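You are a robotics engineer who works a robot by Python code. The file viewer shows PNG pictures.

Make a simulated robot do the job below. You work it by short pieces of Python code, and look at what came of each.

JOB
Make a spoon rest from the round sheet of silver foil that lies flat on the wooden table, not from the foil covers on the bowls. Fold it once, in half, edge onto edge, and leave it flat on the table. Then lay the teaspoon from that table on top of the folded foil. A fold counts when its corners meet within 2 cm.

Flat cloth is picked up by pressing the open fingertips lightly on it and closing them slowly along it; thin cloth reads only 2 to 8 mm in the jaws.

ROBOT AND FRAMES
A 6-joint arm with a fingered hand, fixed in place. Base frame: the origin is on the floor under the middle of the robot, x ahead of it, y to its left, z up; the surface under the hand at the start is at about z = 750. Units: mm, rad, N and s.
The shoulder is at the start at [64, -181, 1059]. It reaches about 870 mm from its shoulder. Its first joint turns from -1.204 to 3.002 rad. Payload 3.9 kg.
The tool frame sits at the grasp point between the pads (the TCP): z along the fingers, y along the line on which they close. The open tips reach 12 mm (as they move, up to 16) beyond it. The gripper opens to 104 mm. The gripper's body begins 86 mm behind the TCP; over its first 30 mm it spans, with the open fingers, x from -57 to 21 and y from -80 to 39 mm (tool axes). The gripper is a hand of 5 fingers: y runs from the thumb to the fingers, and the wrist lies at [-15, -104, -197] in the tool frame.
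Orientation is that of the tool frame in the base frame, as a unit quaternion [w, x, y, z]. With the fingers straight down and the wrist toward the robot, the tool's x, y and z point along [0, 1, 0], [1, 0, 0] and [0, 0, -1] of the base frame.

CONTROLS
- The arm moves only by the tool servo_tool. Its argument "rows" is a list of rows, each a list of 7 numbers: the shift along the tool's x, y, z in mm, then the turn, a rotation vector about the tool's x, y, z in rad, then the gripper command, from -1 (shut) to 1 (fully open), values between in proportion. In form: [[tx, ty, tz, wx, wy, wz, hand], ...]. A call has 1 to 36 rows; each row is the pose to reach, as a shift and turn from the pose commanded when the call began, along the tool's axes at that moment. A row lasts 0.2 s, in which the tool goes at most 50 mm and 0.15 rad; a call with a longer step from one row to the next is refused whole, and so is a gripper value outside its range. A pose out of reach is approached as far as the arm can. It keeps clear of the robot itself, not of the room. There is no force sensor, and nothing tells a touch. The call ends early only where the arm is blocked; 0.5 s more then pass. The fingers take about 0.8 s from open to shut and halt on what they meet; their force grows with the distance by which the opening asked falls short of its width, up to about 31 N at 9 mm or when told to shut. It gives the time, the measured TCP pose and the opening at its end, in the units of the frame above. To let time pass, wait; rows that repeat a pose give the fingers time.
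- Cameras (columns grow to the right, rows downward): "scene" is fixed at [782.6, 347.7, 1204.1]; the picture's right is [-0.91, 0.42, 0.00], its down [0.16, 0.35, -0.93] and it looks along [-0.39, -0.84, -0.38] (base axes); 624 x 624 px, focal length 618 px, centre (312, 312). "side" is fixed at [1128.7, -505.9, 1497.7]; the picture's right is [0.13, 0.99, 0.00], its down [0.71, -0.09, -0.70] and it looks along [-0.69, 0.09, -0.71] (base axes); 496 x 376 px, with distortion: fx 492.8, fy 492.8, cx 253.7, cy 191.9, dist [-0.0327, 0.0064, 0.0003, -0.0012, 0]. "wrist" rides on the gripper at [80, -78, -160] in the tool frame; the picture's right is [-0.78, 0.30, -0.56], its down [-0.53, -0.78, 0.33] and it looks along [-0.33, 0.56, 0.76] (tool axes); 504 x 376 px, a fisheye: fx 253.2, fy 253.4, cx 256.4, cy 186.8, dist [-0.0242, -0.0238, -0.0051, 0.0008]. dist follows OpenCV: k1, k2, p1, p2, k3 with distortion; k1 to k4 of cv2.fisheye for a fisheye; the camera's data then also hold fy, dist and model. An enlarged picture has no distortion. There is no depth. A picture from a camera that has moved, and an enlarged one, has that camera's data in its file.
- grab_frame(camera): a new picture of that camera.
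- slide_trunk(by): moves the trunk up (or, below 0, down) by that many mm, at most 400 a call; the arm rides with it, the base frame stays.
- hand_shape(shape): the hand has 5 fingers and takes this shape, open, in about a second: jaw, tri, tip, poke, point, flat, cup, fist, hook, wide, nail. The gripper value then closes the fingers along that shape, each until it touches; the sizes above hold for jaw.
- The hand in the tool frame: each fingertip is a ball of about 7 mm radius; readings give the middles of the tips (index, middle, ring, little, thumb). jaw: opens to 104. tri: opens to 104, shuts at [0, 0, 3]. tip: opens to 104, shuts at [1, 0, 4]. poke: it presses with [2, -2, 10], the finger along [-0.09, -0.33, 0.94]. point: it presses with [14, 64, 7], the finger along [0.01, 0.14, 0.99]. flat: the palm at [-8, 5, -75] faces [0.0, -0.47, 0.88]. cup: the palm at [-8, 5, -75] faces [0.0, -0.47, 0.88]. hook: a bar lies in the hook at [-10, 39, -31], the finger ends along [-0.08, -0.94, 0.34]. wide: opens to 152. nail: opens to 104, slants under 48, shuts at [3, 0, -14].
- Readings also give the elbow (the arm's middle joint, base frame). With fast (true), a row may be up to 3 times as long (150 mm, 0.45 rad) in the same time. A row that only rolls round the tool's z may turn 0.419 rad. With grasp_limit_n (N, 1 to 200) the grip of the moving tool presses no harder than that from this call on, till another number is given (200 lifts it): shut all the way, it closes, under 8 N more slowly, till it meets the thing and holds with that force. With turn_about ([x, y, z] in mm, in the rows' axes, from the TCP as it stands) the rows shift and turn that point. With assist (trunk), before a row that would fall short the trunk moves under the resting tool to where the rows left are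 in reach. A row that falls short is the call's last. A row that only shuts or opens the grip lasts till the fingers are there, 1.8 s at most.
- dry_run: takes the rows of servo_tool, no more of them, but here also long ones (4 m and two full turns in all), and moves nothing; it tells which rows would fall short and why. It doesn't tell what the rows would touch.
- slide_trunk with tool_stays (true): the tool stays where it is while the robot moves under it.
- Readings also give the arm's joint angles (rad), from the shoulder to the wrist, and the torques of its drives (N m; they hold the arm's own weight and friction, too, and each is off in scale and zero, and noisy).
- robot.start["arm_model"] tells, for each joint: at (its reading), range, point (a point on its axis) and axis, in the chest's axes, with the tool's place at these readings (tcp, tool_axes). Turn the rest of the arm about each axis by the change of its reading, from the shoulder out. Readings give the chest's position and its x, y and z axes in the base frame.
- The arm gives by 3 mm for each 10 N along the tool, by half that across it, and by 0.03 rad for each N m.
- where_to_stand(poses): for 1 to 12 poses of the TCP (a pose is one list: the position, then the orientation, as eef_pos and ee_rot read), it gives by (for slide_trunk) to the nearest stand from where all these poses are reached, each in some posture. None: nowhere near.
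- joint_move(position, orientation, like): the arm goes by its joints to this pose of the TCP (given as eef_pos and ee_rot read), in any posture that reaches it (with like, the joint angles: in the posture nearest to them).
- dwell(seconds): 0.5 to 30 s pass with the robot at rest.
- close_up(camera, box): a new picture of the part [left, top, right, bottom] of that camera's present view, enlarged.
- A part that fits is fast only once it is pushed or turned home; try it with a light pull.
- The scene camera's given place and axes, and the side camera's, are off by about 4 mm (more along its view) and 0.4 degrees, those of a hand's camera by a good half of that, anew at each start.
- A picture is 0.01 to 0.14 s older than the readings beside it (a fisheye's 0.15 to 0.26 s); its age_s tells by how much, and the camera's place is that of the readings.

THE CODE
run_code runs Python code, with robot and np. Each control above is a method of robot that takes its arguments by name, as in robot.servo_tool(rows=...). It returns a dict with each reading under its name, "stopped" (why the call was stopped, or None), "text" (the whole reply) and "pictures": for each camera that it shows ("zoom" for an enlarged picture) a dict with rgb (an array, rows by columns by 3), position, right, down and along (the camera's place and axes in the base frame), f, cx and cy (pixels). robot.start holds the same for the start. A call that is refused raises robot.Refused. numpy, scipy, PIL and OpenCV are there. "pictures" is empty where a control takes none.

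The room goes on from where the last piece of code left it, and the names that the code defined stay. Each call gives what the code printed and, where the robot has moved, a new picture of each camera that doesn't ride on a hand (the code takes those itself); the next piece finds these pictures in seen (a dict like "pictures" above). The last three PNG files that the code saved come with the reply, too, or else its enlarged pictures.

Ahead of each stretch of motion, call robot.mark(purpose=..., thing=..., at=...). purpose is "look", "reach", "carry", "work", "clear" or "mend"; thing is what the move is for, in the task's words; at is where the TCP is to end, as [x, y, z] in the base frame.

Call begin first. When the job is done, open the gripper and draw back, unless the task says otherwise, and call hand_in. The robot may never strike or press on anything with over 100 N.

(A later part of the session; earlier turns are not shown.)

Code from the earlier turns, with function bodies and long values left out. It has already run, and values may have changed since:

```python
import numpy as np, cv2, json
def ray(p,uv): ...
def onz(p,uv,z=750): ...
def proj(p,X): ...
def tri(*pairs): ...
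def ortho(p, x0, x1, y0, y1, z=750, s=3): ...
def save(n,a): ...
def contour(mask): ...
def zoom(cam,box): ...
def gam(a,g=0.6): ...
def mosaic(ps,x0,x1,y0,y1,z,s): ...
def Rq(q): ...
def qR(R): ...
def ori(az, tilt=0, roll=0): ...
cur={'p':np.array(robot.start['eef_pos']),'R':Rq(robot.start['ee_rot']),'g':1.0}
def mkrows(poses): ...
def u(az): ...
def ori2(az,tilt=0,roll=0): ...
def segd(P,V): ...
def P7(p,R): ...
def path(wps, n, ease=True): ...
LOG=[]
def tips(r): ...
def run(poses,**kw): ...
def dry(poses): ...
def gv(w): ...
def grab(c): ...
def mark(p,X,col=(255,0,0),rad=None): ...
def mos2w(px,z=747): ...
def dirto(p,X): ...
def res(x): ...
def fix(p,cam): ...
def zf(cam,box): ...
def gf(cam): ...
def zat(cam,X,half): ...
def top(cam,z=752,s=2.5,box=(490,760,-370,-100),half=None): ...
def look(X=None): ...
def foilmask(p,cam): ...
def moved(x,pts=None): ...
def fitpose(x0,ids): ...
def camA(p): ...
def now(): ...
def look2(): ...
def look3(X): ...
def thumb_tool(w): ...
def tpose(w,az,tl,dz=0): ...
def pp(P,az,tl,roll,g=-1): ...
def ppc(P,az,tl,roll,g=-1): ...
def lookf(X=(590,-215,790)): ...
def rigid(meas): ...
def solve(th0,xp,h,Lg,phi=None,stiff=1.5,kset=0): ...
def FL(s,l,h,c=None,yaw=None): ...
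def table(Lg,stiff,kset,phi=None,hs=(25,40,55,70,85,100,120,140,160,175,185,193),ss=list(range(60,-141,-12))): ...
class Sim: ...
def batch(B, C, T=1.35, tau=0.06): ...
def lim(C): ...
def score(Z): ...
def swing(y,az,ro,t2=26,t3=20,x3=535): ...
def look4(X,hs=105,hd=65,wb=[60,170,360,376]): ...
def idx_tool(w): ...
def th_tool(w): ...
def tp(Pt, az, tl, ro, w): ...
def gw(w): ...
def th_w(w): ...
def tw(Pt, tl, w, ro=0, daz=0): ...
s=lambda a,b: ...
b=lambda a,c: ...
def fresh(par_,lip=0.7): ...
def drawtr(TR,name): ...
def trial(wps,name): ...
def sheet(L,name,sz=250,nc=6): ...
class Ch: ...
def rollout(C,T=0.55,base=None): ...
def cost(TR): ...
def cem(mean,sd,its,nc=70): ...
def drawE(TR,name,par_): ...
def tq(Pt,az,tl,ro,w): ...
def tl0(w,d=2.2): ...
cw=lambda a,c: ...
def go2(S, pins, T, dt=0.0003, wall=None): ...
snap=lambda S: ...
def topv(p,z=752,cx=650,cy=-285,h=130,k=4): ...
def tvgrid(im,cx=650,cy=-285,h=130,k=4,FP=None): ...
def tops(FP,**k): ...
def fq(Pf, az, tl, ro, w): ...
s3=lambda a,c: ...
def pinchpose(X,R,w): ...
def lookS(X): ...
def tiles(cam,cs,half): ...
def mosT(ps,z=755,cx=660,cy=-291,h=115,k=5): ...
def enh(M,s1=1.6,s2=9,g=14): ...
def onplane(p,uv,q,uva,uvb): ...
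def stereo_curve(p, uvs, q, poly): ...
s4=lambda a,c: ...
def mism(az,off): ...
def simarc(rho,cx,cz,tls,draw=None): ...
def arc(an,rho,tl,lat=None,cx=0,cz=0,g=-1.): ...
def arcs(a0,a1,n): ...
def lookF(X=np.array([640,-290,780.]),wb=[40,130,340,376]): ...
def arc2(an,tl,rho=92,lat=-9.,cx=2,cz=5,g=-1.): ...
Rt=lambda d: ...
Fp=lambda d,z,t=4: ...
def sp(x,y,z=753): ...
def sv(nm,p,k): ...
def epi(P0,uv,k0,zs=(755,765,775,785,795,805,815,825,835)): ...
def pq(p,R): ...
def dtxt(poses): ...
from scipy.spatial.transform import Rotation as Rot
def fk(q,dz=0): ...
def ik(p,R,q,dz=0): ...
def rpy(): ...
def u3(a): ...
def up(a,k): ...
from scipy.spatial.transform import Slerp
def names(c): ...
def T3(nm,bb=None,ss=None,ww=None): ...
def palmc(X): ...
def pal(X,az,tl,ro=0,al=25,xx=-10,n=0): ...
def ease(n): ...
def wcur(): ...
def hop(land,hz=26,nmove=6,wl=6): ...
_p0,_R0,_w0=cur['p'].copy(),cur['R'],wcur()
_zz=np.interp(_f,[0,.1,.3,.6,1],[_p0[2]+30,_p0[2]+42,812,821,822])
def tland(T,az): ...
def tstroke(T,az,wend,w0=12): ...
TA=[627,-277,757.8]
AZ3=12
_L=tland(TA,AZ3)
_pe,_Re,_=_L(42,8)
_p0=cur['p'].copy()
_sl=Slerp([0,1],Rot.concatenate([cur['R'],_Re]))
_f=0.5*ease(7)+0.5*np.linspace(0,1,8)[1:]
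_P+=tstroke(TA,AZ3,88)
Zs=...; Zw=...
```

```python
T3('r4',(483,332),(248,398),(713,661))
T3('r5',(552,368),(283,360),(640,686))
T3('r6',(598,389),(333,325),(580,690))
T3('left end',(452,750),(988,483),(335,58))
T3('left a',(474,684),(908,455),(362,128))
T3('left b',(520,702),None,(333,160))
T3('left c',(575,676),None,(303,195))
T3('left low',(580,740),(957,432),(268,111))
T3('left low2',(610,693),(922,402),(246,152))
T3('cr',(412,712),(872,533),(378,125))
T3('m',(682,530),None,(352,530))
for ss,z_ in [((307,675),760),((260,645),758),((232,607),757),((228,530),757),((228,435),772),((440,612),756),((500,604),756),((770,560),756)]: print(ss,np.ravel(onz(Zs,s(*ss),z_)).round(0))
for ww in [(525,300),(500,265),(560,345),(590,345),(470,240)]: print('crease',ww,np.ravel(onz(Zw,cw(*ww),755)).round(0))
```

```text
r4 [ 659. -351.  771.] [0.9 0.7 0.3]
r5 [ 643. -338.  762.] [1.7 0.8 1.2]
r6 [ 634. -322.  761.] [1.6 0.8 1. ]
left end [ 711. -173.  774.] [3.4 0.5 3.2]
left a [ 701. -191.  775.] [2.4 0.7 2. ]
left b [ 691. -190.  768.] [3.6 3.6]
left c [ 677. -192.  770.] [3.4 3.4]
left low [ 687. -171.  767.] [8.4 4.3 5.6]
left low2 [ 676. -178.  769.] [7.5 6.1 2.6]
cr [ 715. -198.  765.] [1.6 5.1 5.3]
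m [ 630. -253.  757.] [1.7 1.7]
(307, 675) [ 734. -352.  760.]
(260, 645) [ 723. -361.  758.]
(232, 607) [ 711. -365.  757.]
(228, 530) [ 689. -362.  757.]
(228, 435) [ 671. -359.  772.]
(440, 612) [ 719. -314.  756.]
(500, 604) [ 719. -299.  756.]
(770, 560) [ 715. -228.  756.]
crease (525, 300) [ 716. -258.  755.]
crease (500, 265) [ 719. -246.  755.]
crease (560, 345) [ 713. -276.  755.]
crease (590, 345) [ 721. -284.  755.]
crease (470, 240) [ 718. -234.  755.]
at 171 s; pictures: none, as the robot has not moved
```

```python
def hop2(land,hz=30,nmove=7,wl=8,wd=12):
    p0_,R0_,w0_=cur['p'].copy(),cur['R'],wcur()
    out=[(p0_+[0,0,z_],R0_,cur['g']) for z_ in (5,14,24)]
    pe_,Re_,_=land(hz,wl); sl_=Slerp([0,1],Rot.concatenate([R0_,Re_]))
    ff=0.5*ease(nmove)+0.5*np.linspace(0,1,nmove+1)[1:]
    ww=np.interp(np.arange(1,nmove+1),[0,max(2,(w0_-wl)/25)],[w0_,wl])
    pa_=p0_+[0,0,hz+4]
    out+=[(pa_+f_*(pe_-pa_),sl_(f_),gw(w_)) for f_,w_ in zip(ff,ww)]
    out+=[land(z_,wd) for z_ in (23,15,8,3,0)]
    return out
TA=[672,-344,757.6]; AZ3=12
_P=hop2(tland(TA,AZ3))+tstroke(TA,AZ3,64)
print(len(_P))
if dry(_P):
    robot.mark(purpose='work',thing='silver foil',at=[float(x) for x in _P[-1][0].round(0)])
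    _r=run(_P,grasp_limit_n=8)
    Zb,Zs,Zw=lookF([680,-272,765],wb=[110,60,380,330])
```

```text
24
every row is in reach
stopped None t 176.9 pos [708.3, -336.4, 761.5] err [-3.11 -0.69  4.01] roterr [ 0.03  0.03 -0.08] w 68.9
 tips [[5.9, 37.8, 3.7], [-11.8, 39.8, 4.2], [-27.9, 39.2, 1.3], [-42.5, 41.6, -12.4], [0.0, -47.5, 2.9]]
 tips base [[744.1, -322.6, 758.6], [749.7, -339.5, 757.8], [752.5, -355.4, 760.4], [661.9, -346.3, 757.7]]
 tq [14.62, 4.42, 0.25, 5.35, -0.55, 0.54, -0.27] chest [26.3, -2.1, 1067.3]
at 177 s; pictures: scene, side, a.png, b.png, c.png
```

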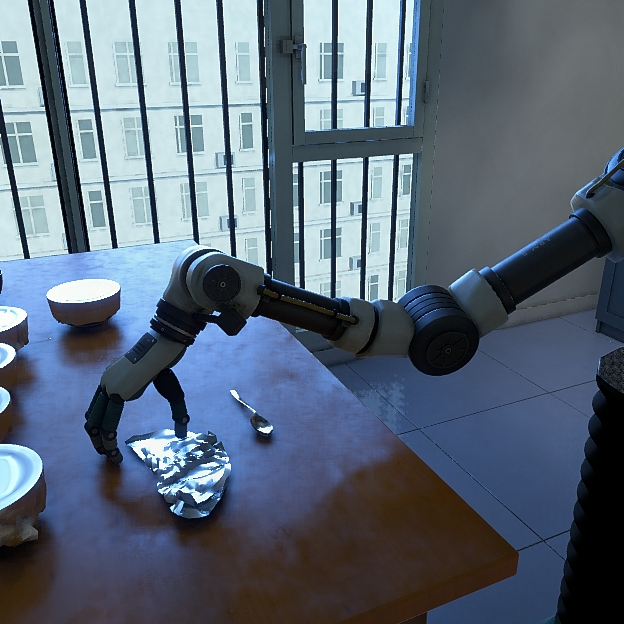

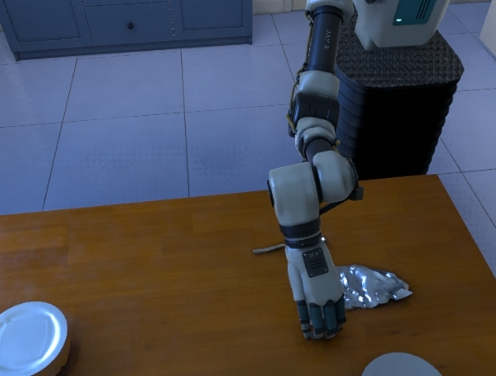

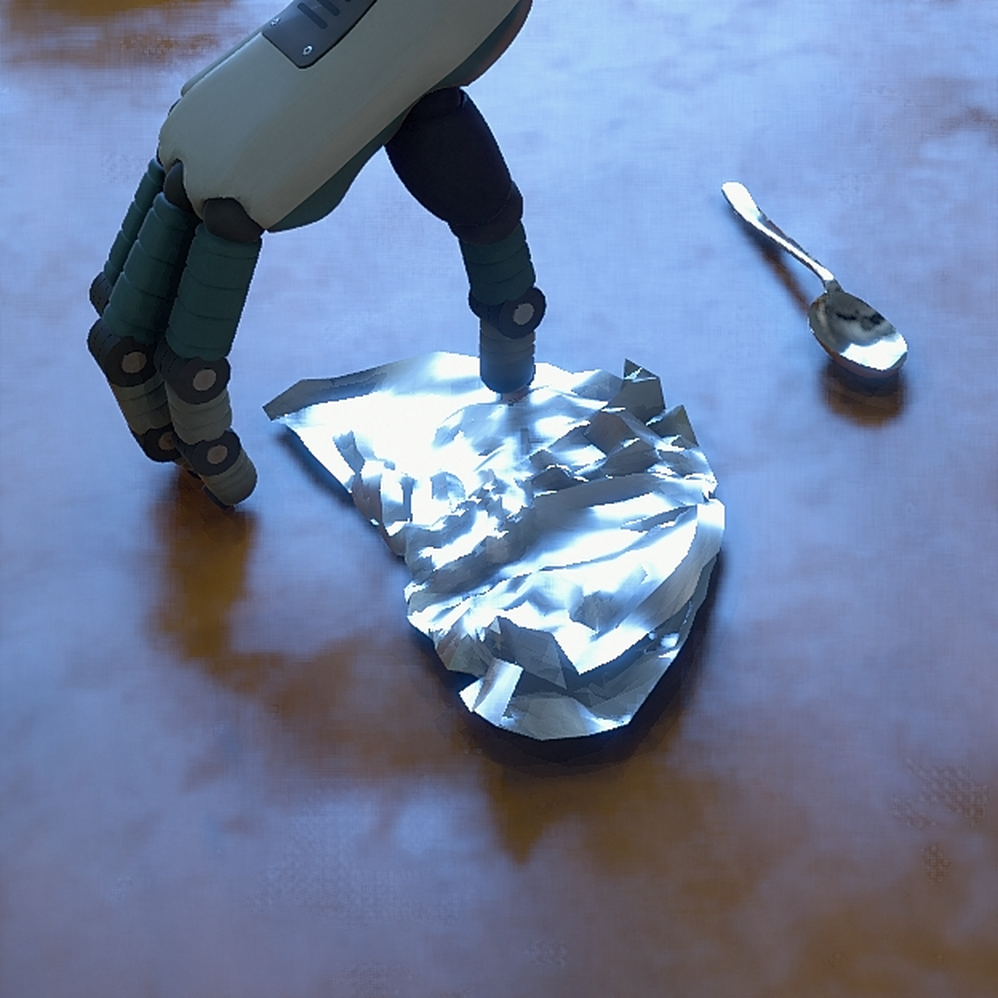

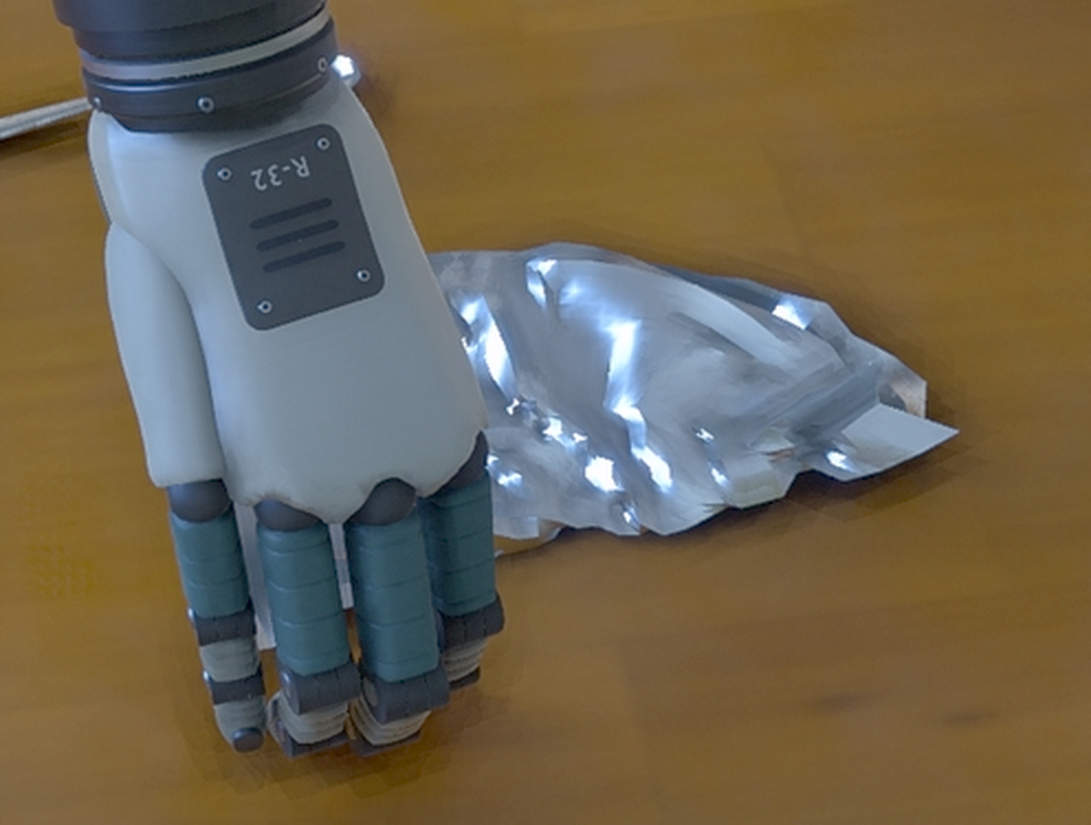

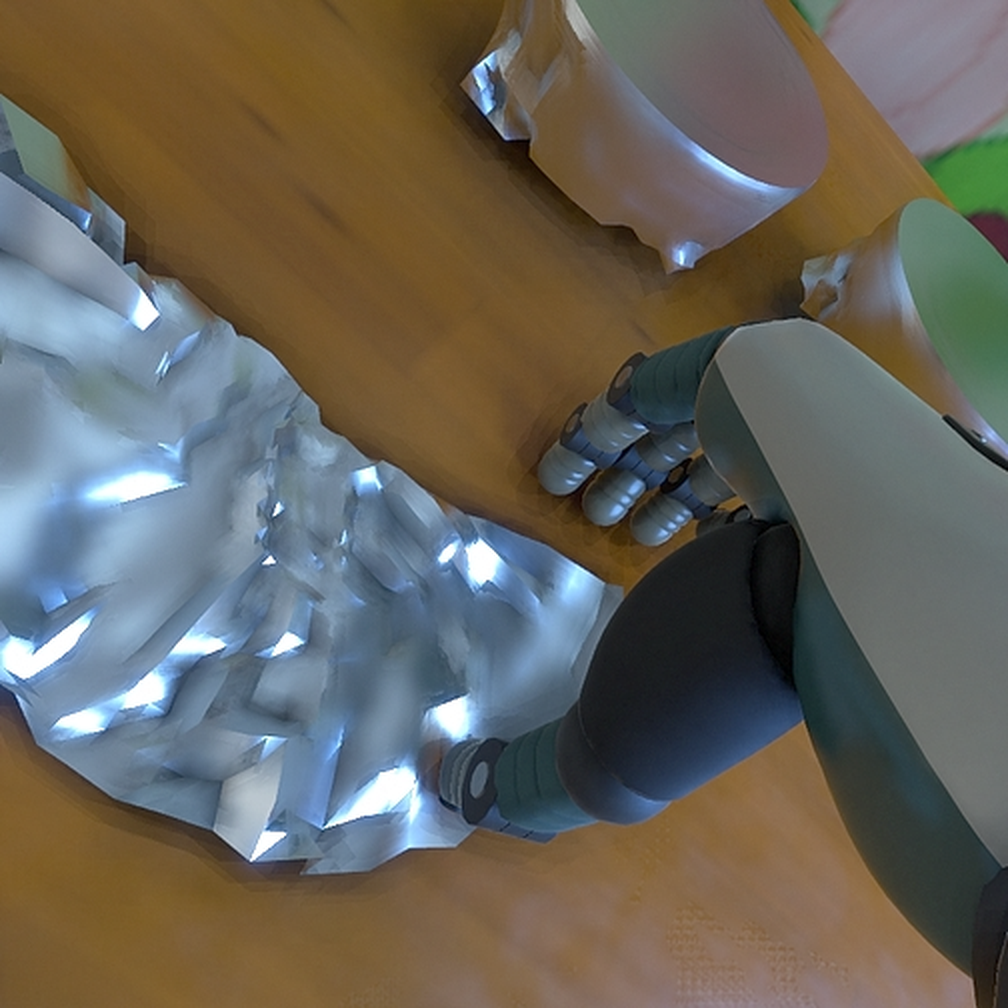

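```python
_X=np.array([678,-210,762.])
Zw=zf('wrist',[70,50,190,170]); Zb=zat('scene',_X,45); Zs=zat('side',_X,48)
save('a.png',up(gam(Zb['rgb'],1.1),1.6));save('b.png',up(gam(Zs['rgb']),2.2));save('c.png',up(gam(Zw['rgb'],0.8),2))
```

```text
at 177 s; pictures: a.png, b.png, c.png
```

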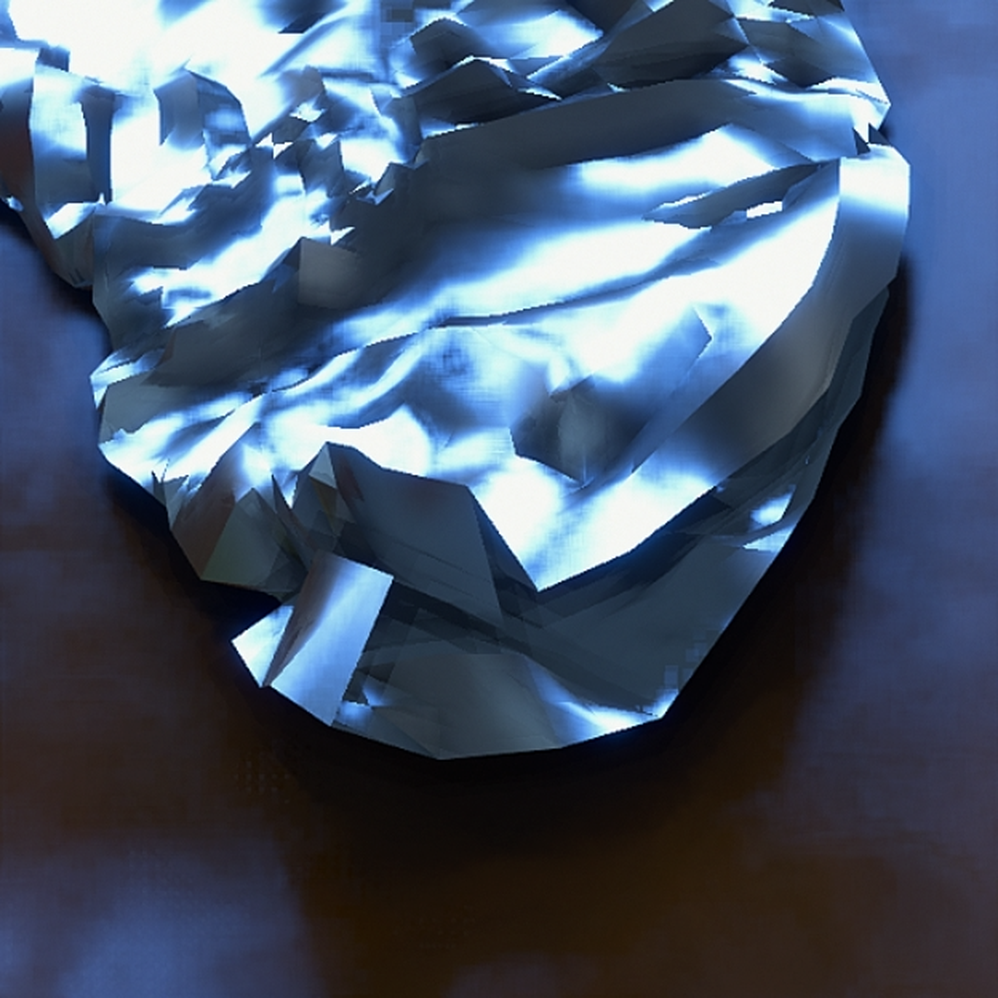

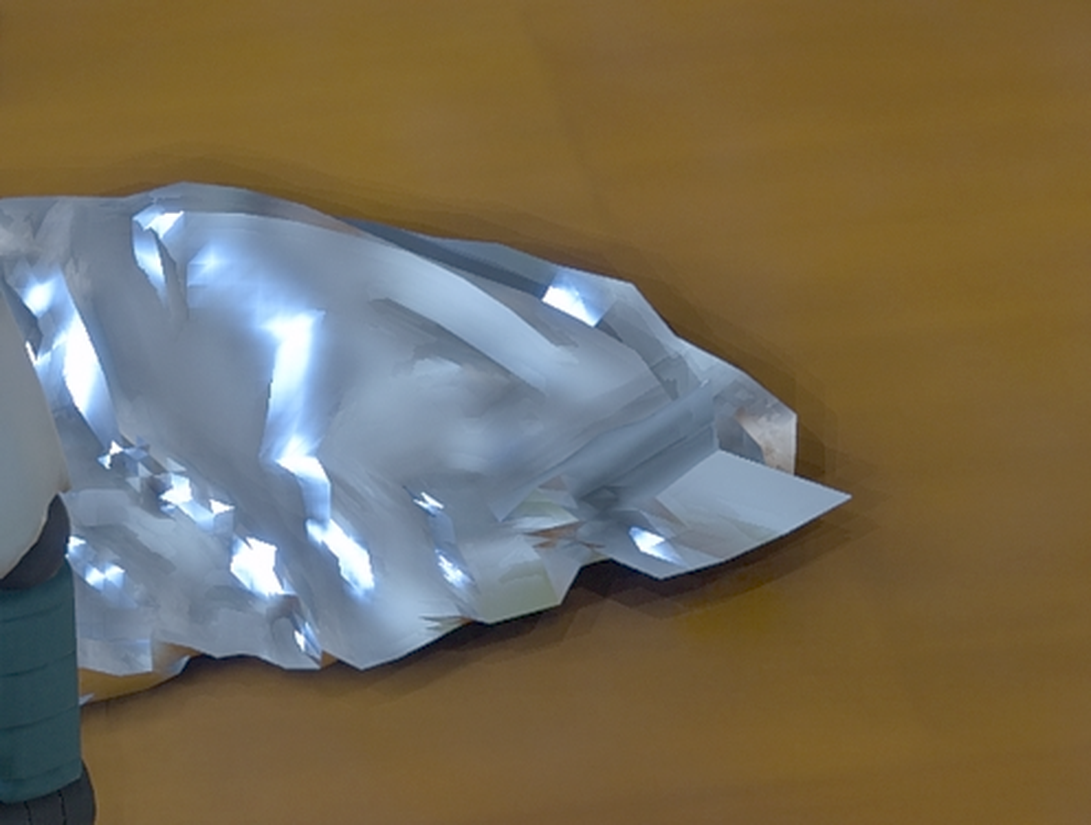

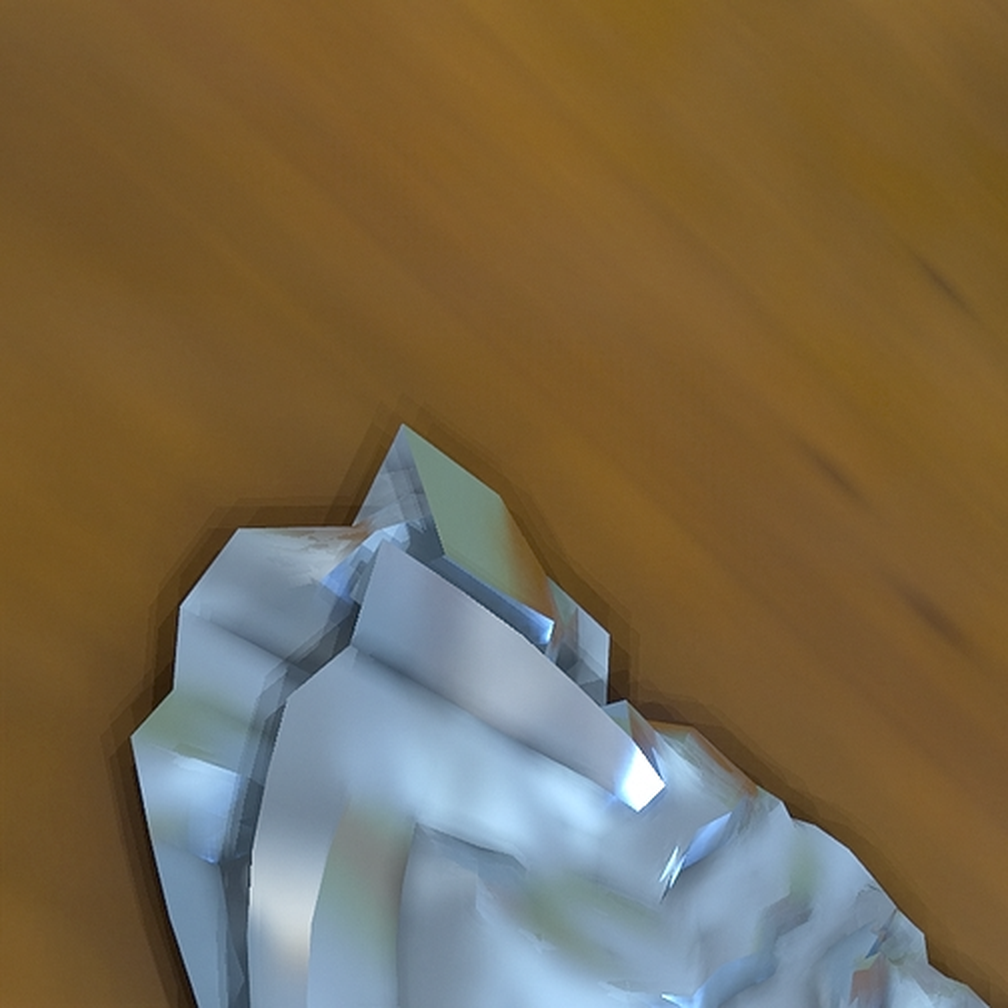

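```python
T3('left end',(333,724),(851,495),(403,424))
T3('flap corner',(393,576),(720,450),(443,558))
T3('cr a',(267,684),(765,540),(499,494))
T3('cr b',(232,642),(662,577),(610,633))
T3('cr c',(203,580),(558,604),(690,725))
T3('top0',(500,620),(716,405),(382,538))
T3('top1',(537,590),(672,398),(355,645))
T3('top2',(630,552),(637,352),(287,700))
T3('top3',(720,485),(540,298),(250,860))
T3('pleat',(470,487),None,(500,615))
T3('pleat2',(328,441),None,(665,785))
T3('low0',(440,758),(797,413),(238,528))
T3('low1',(560,747),(742,372),(180,606))
T3('low1b',(560,747),(797,413),(238,528))
T3('low2',(663,716),(742,372),(180,606))
T3('low3',(760,580),(632,283),(132,737))
T3('low3b',(663,716),(632,283),(132,737))
T3('mid',(908,170),(183,181))
```

```text
left end [ 704. -173.  773.] [0.2 0.2 0.3]
flap corner [ 693. -190.  773.] [0.2 0.4 0.4]
cr a [ 707. -185.  770.] [0.2 1.5 1.5]
cr b [ 708. -201.  762.] [0.1 0.3 0.4]
cr c [ 707. -217.  758.] [0.2 0.2 0.2]
top0 [ 686. -185.  772.] [2.9 2.3 3.4]
top1 [ 680. -191.  767.] [0.2 0.4 0.5]
top2 [ 670. -193.  766.] [0.1 0.3 0.3]
top3 [ 656. -204.  761.] [1.7 1.3 1.6]
pleat [ 687. -200.  776.] [3.8 3.8]
pleat2 [ 693. -224.  765.] [0.7 0.7]
low0 [ 687. -173.  765.] [6.7 3.  4.4]
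low1 [ 676. -176.  760.] [6.  3.1 3.5]
low1b [ 683. -171.  764.] [0.1 0.3 0.3]
low2 [ 672. -176.  760.] [0.2 0.1 0.2]
low3 [ 657. -188.  763.] [1.6 1.4 0.3]
low3b [ 661. -185.  756.] [10.   8.2  2.3]
mid [ 623. -252.  758.] [0.2 0.2]
at 177 s; pictures: none, as the robot has not moved
```

```python
TA=[659,-243,757.6]; AZ3=66
_P=hop2(tland(TA,AZ3),nmove=9)+tstroke(TA,AZ3,76)
print(len(_P))
if dry(_P):
    robot.mark(purpose='work',thing='silver foil',at=[float(x) for x in _P[-1][0].round(0)])
    _r=run(_P,grasp_limit_n=8)
    Zb,Zs,Zw=lookF([680,-262,765],wb=[130,110,380,360])
```

```text
28
every row is in reach
stopped None t 183.1 pos [676.0, -202.8, 762.1] err [-2.8  -0.87  4.85] roterr [-0.28 -0.26 -0.23] w 77.7
 tips [[6.3, 43.4, 3.7], [-11.3, 43.6, 3.6], [-27.8, 41.1, 0.1], [-41.0, 40.3, -11.5], [-0.1, -51.7, 2.0]]
 tips base [[687.7, -160.5, 759.4], [703.9, -167.4, 759.3], [718.0, -176.4, 762.5], [655.2, -250.1, 759.0]]
 tq [15.49, 1.72, 0.41, 5.63, -0.14, 0.23, -0.19] chest [26.6, -2.0, 1067.2]
at 183 s; pictures: scene, side, a.png, b.png, c.png
```

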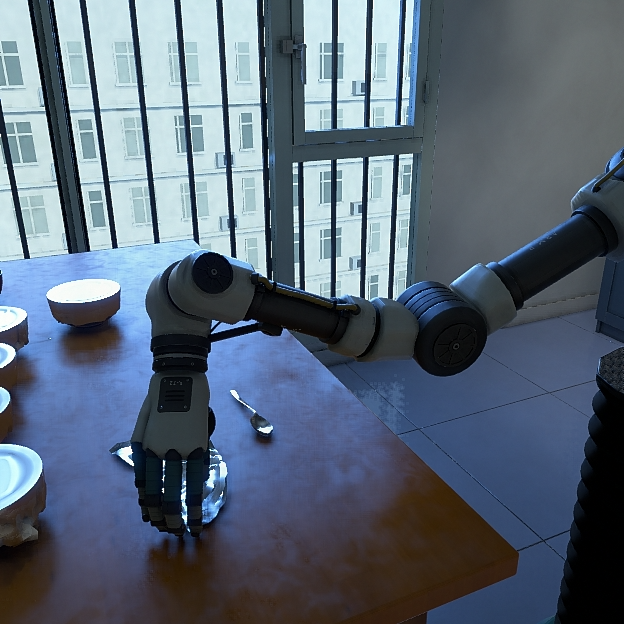

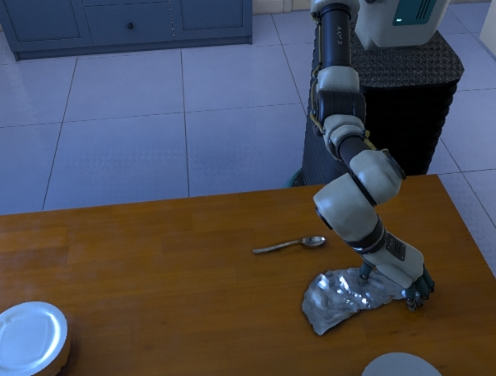

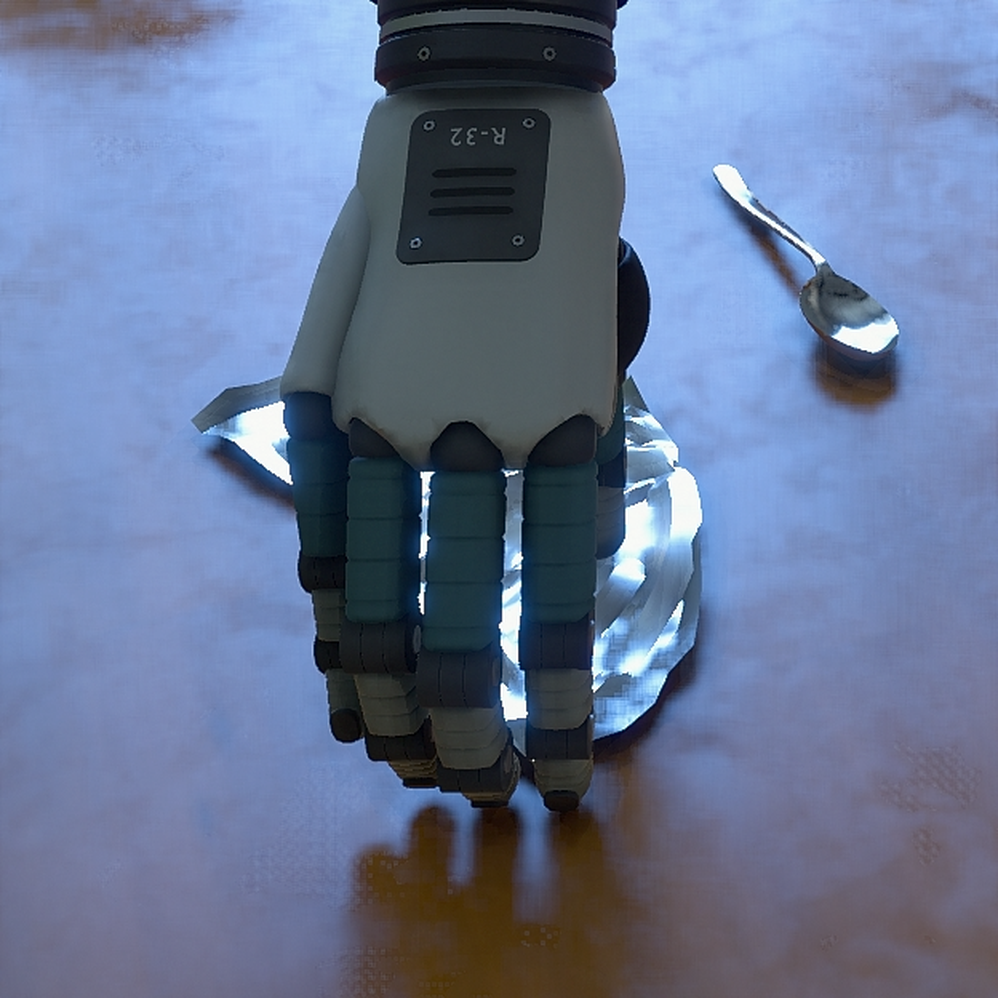

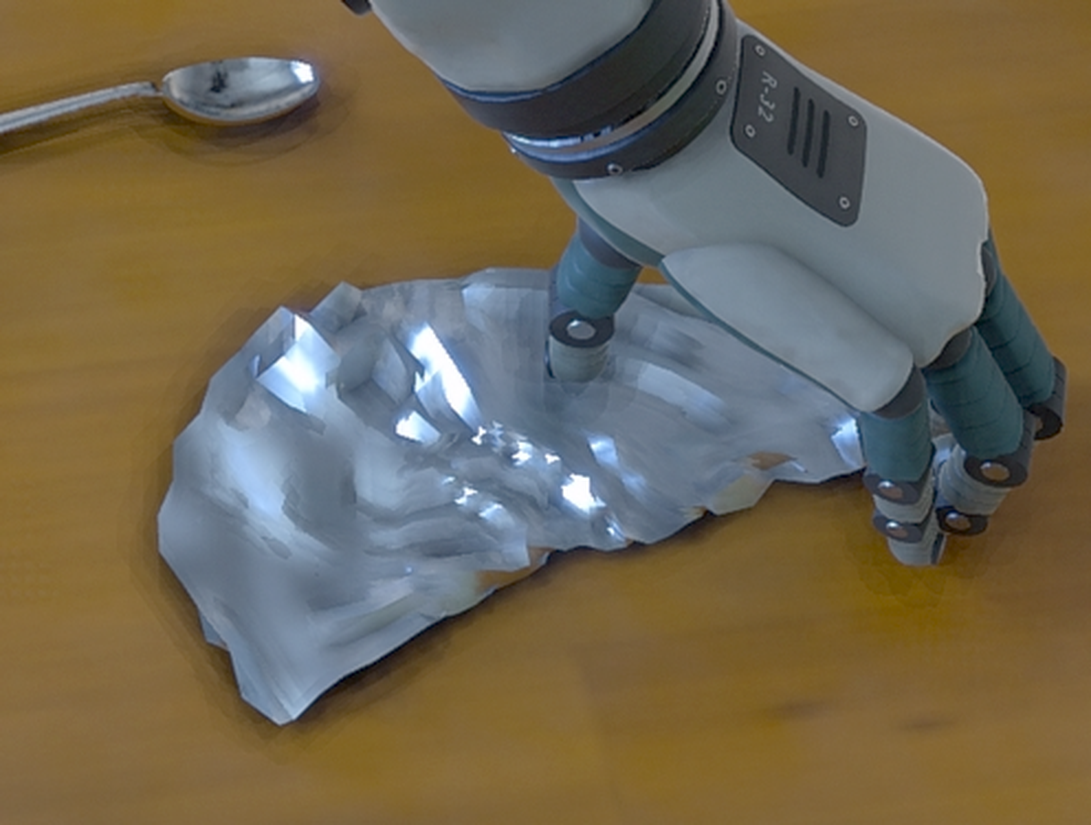

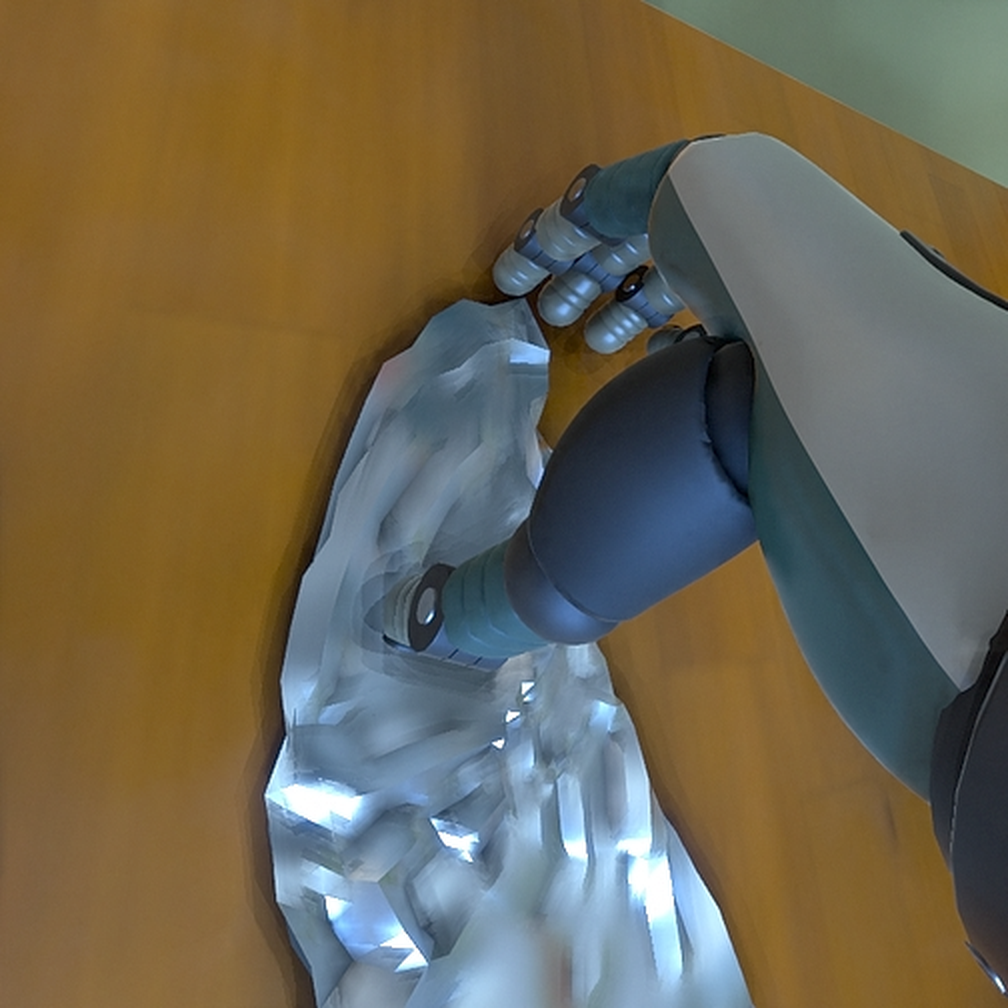

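```python
_X=np.array([560,-360,758.])
Zb=zat('scene',_X,42); Zs=zat('side',_X,48)
save('a.png',up(gam(Zb['rgb'],1.0),1.6));save('b.png',up(gam(Zs['rgb']),2.2))
```

```text
at 184 s; pictures: a.png, b.png
```

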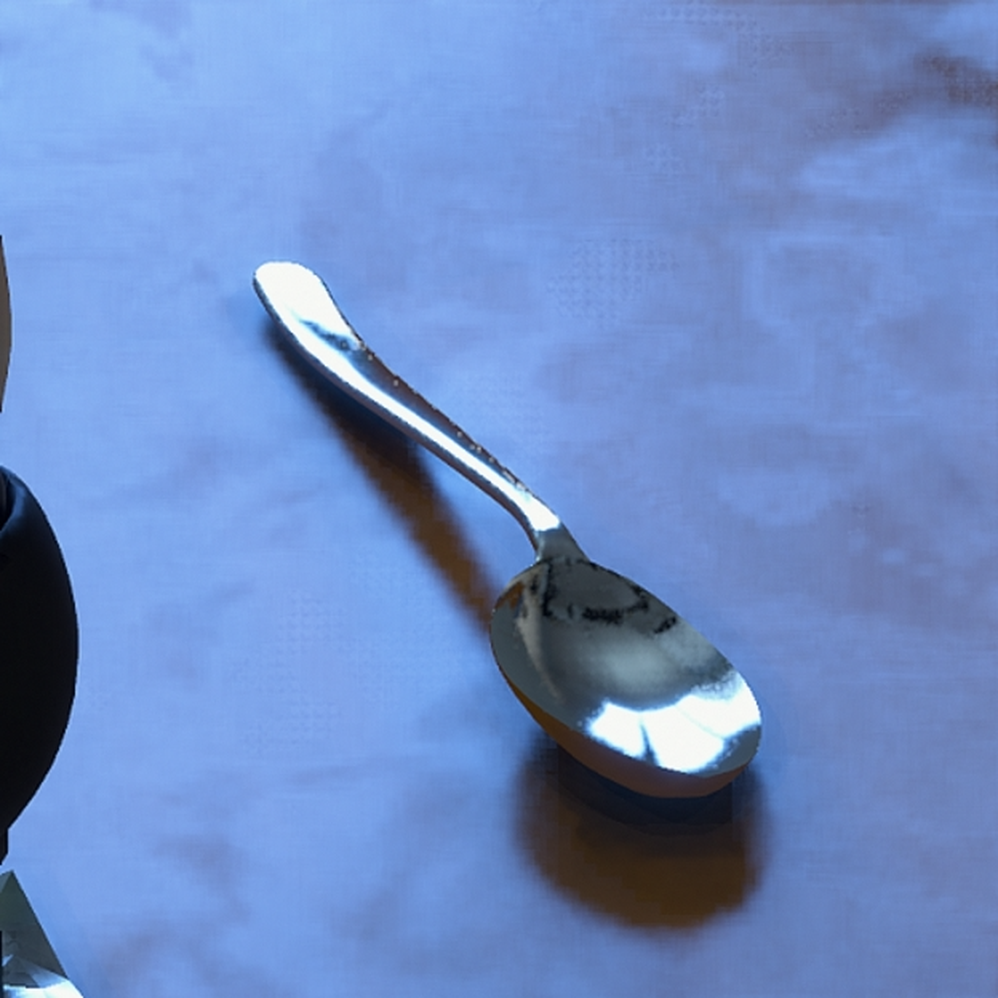

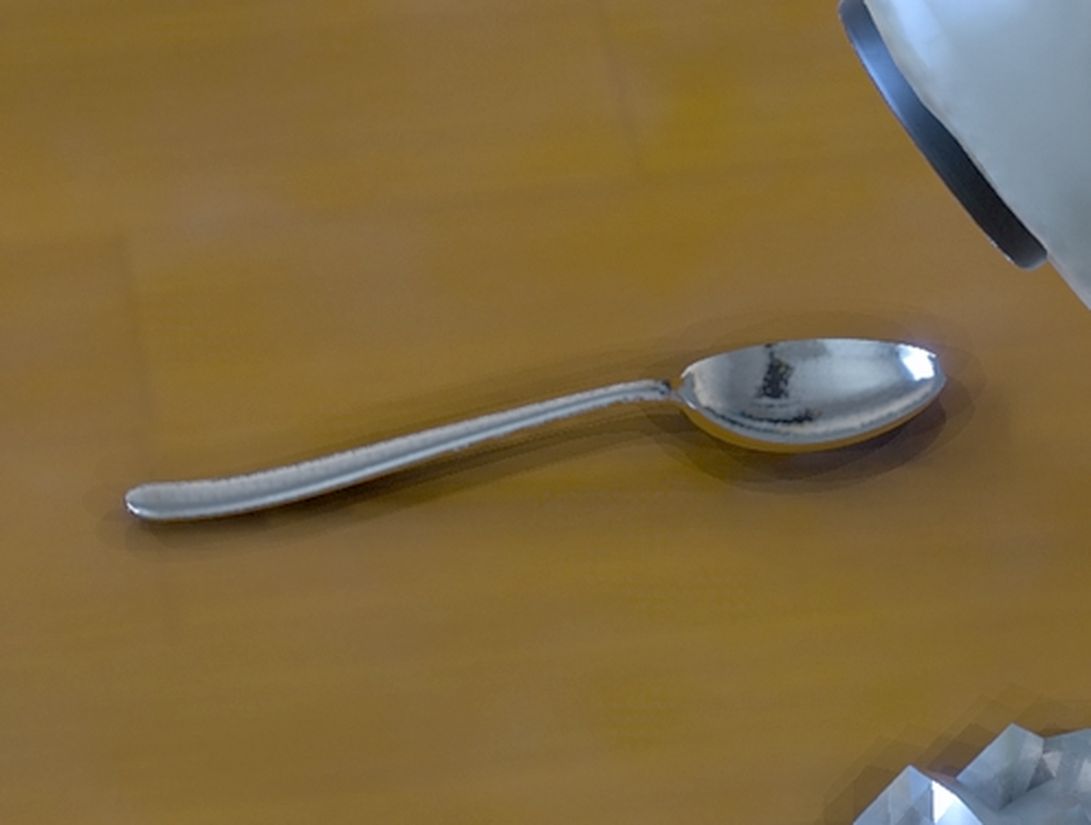

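```python
SPt=T3('tip',(730,768),(946,372)); SPj=T3('junction',(562,558),(682,390)); SPe=T3('end',(274,263),(126,497)); T3('neck',(535,512),(645,386))
for i_ in (30,31,32,33,34,35,36):
    d_=[x for x in LOG[i_] if 'p' in x][0]; print(i_,d_['p'].round(1),d_['R'].as_matrix().round(3).tolist(),round((d_['g']+1)*76,1))
_d=(SPt-SPe)[:2]; _d/=np.linalg.norm(_d); AZS=np.degrees(np.arctan2(_d[1],_d[0]))-90
GP=np.r_[SPj[:2]-15*_d,761.]; print(AZS,GP)
_Rg=ori(AZS,0,2); print(pinchpose(GP,_Rg,28)[0])
_p0,_R0,_w0=cur['p'].copy(),cur['R'],wcur()
_pe=pinchpose(GP+[0,0,48],_Rg,28)[0]; _sl=Slerp([0,1],Rot.concatenate([_R0,_Rg]))
_P=[(_p0+[0,0,z_],_R0,cur['g']) for z_ in (5,14,25)]
_f=0.6*ease(11)+0.4*np.linspace(0,1,12)[1:]
_zz=np.interp(_f,[0,.1,.3,.6,1],[_p0[2]+33,_p0[2]+45,816,820,_pe[2]])
_P+=[(np.r_[_p0[:2]+f_*(_pe[:2]-_p0[:2]),z_],_sl(f_),gw(w_)) for f_,z_,w_ in zip(_f,_zz,np.interp(np.arange(11),[0,4],[_w0-8,28]))]
if dry(_P):
    robot.mark(purpose='reach',thing='teaspoon',at=[float(x) for x in pinchpose(GP,_Rg,28)[0].round(0)])
    _r=run(_P,grasp_limit_n=8)
    Zw=zf('wrist',[110,50,290,230])
    Zb=zat('scene',np.array([680,-262,758.]),66); Zs=zat('side',np.array([680,-265,758.]),78)
    save('a.png',up(gam(Zb['rgb'],1.0),1.6));save('b.png',up(gam(Zs['rgb']),2.2));save('c.png',up(gam(Zw['rgb'],0.8),2))
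```

```text
tip [ 558. -292.  761.] [1.6 1.6]
junction [ 560. -337.  763.] [0.1 0.1]
end [ 565. -431.  755.] [0.5 0.5]
neck [ 561. -344.  766.] [0.1 0.1]
30 [ 469.9 -700.8  787.8] [[0.078, 0.997, 0.003], [0.996, -0.078, 0.035], [0.035, 0.0, -0.999]] 28.0
31 [ 469.9 -703.3  763.8] [[0.078, 0.997, 0.003], [0.996, -0.078, 0.035], [0.035, 0.0, -0.999]] 28.0
32 [ 469.9 -703.3  763.8] [[0.078, 0.997, 0.003], [0.996, -0.078, 0.035], [0.035, 0.0, -0.999]] 0.0
33 [ 469.9 -703.3  779.8] [[0.078, 0.997, 0.003], [0.996, -0.078, 0.035], [0.035, 0.0, -0.999]] 0.0
34 [ 565.2 -353.2  777. ] [[-0.13, 0.991, -0.005], [0.991, 0.131, 0.035], [0.035, -0.0, -0.999]] 0.0
35 [ 566.8 -353.2  763.7] [[-0.13, 0.991, -0.005], [0.991, 0.131, 0.035], [0.035, -0.0, -0.999]] 0.0
36 [ 564.8 -352.2  783.7] [[-0.13, 0.991, -0.005], [0.991, 0.131, 0.035], [0.035, -0.0, -0.999]] 14.0
2.5169875929656342 [ 560.97 -352.14  761.  ]
[ 562.58 -351.96  762.8 ]
every row is in reach
stopped None t 186.9 pos [559.4, -350.7, 812.5] err [-3.18  1.26  1.7 ] roterr [-0.13  0.02  0.08] w 28.5
 tips [[7.2, 20.8, 3.9], [-11.0, 21.3, 3.6], [-27.3, 21.6, 0.4], [-43.1, 24.2, -12.2], [-0.3, -22.1, 3.0]]
 tips base [[579.9, -342.5, 808.9], [581.1, -360.7, 808.6], [582.1, -377.0, 811.2], [537.3, -351.8, 809.4]]
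 tq [11.31, 8.36, 0.46, 5.63, -0.83, 0.64, -0.24] chest [27.8, -3.1, 1067.4]
at 187 s; pictures: scene, side, a.png, b.png, c.png
```

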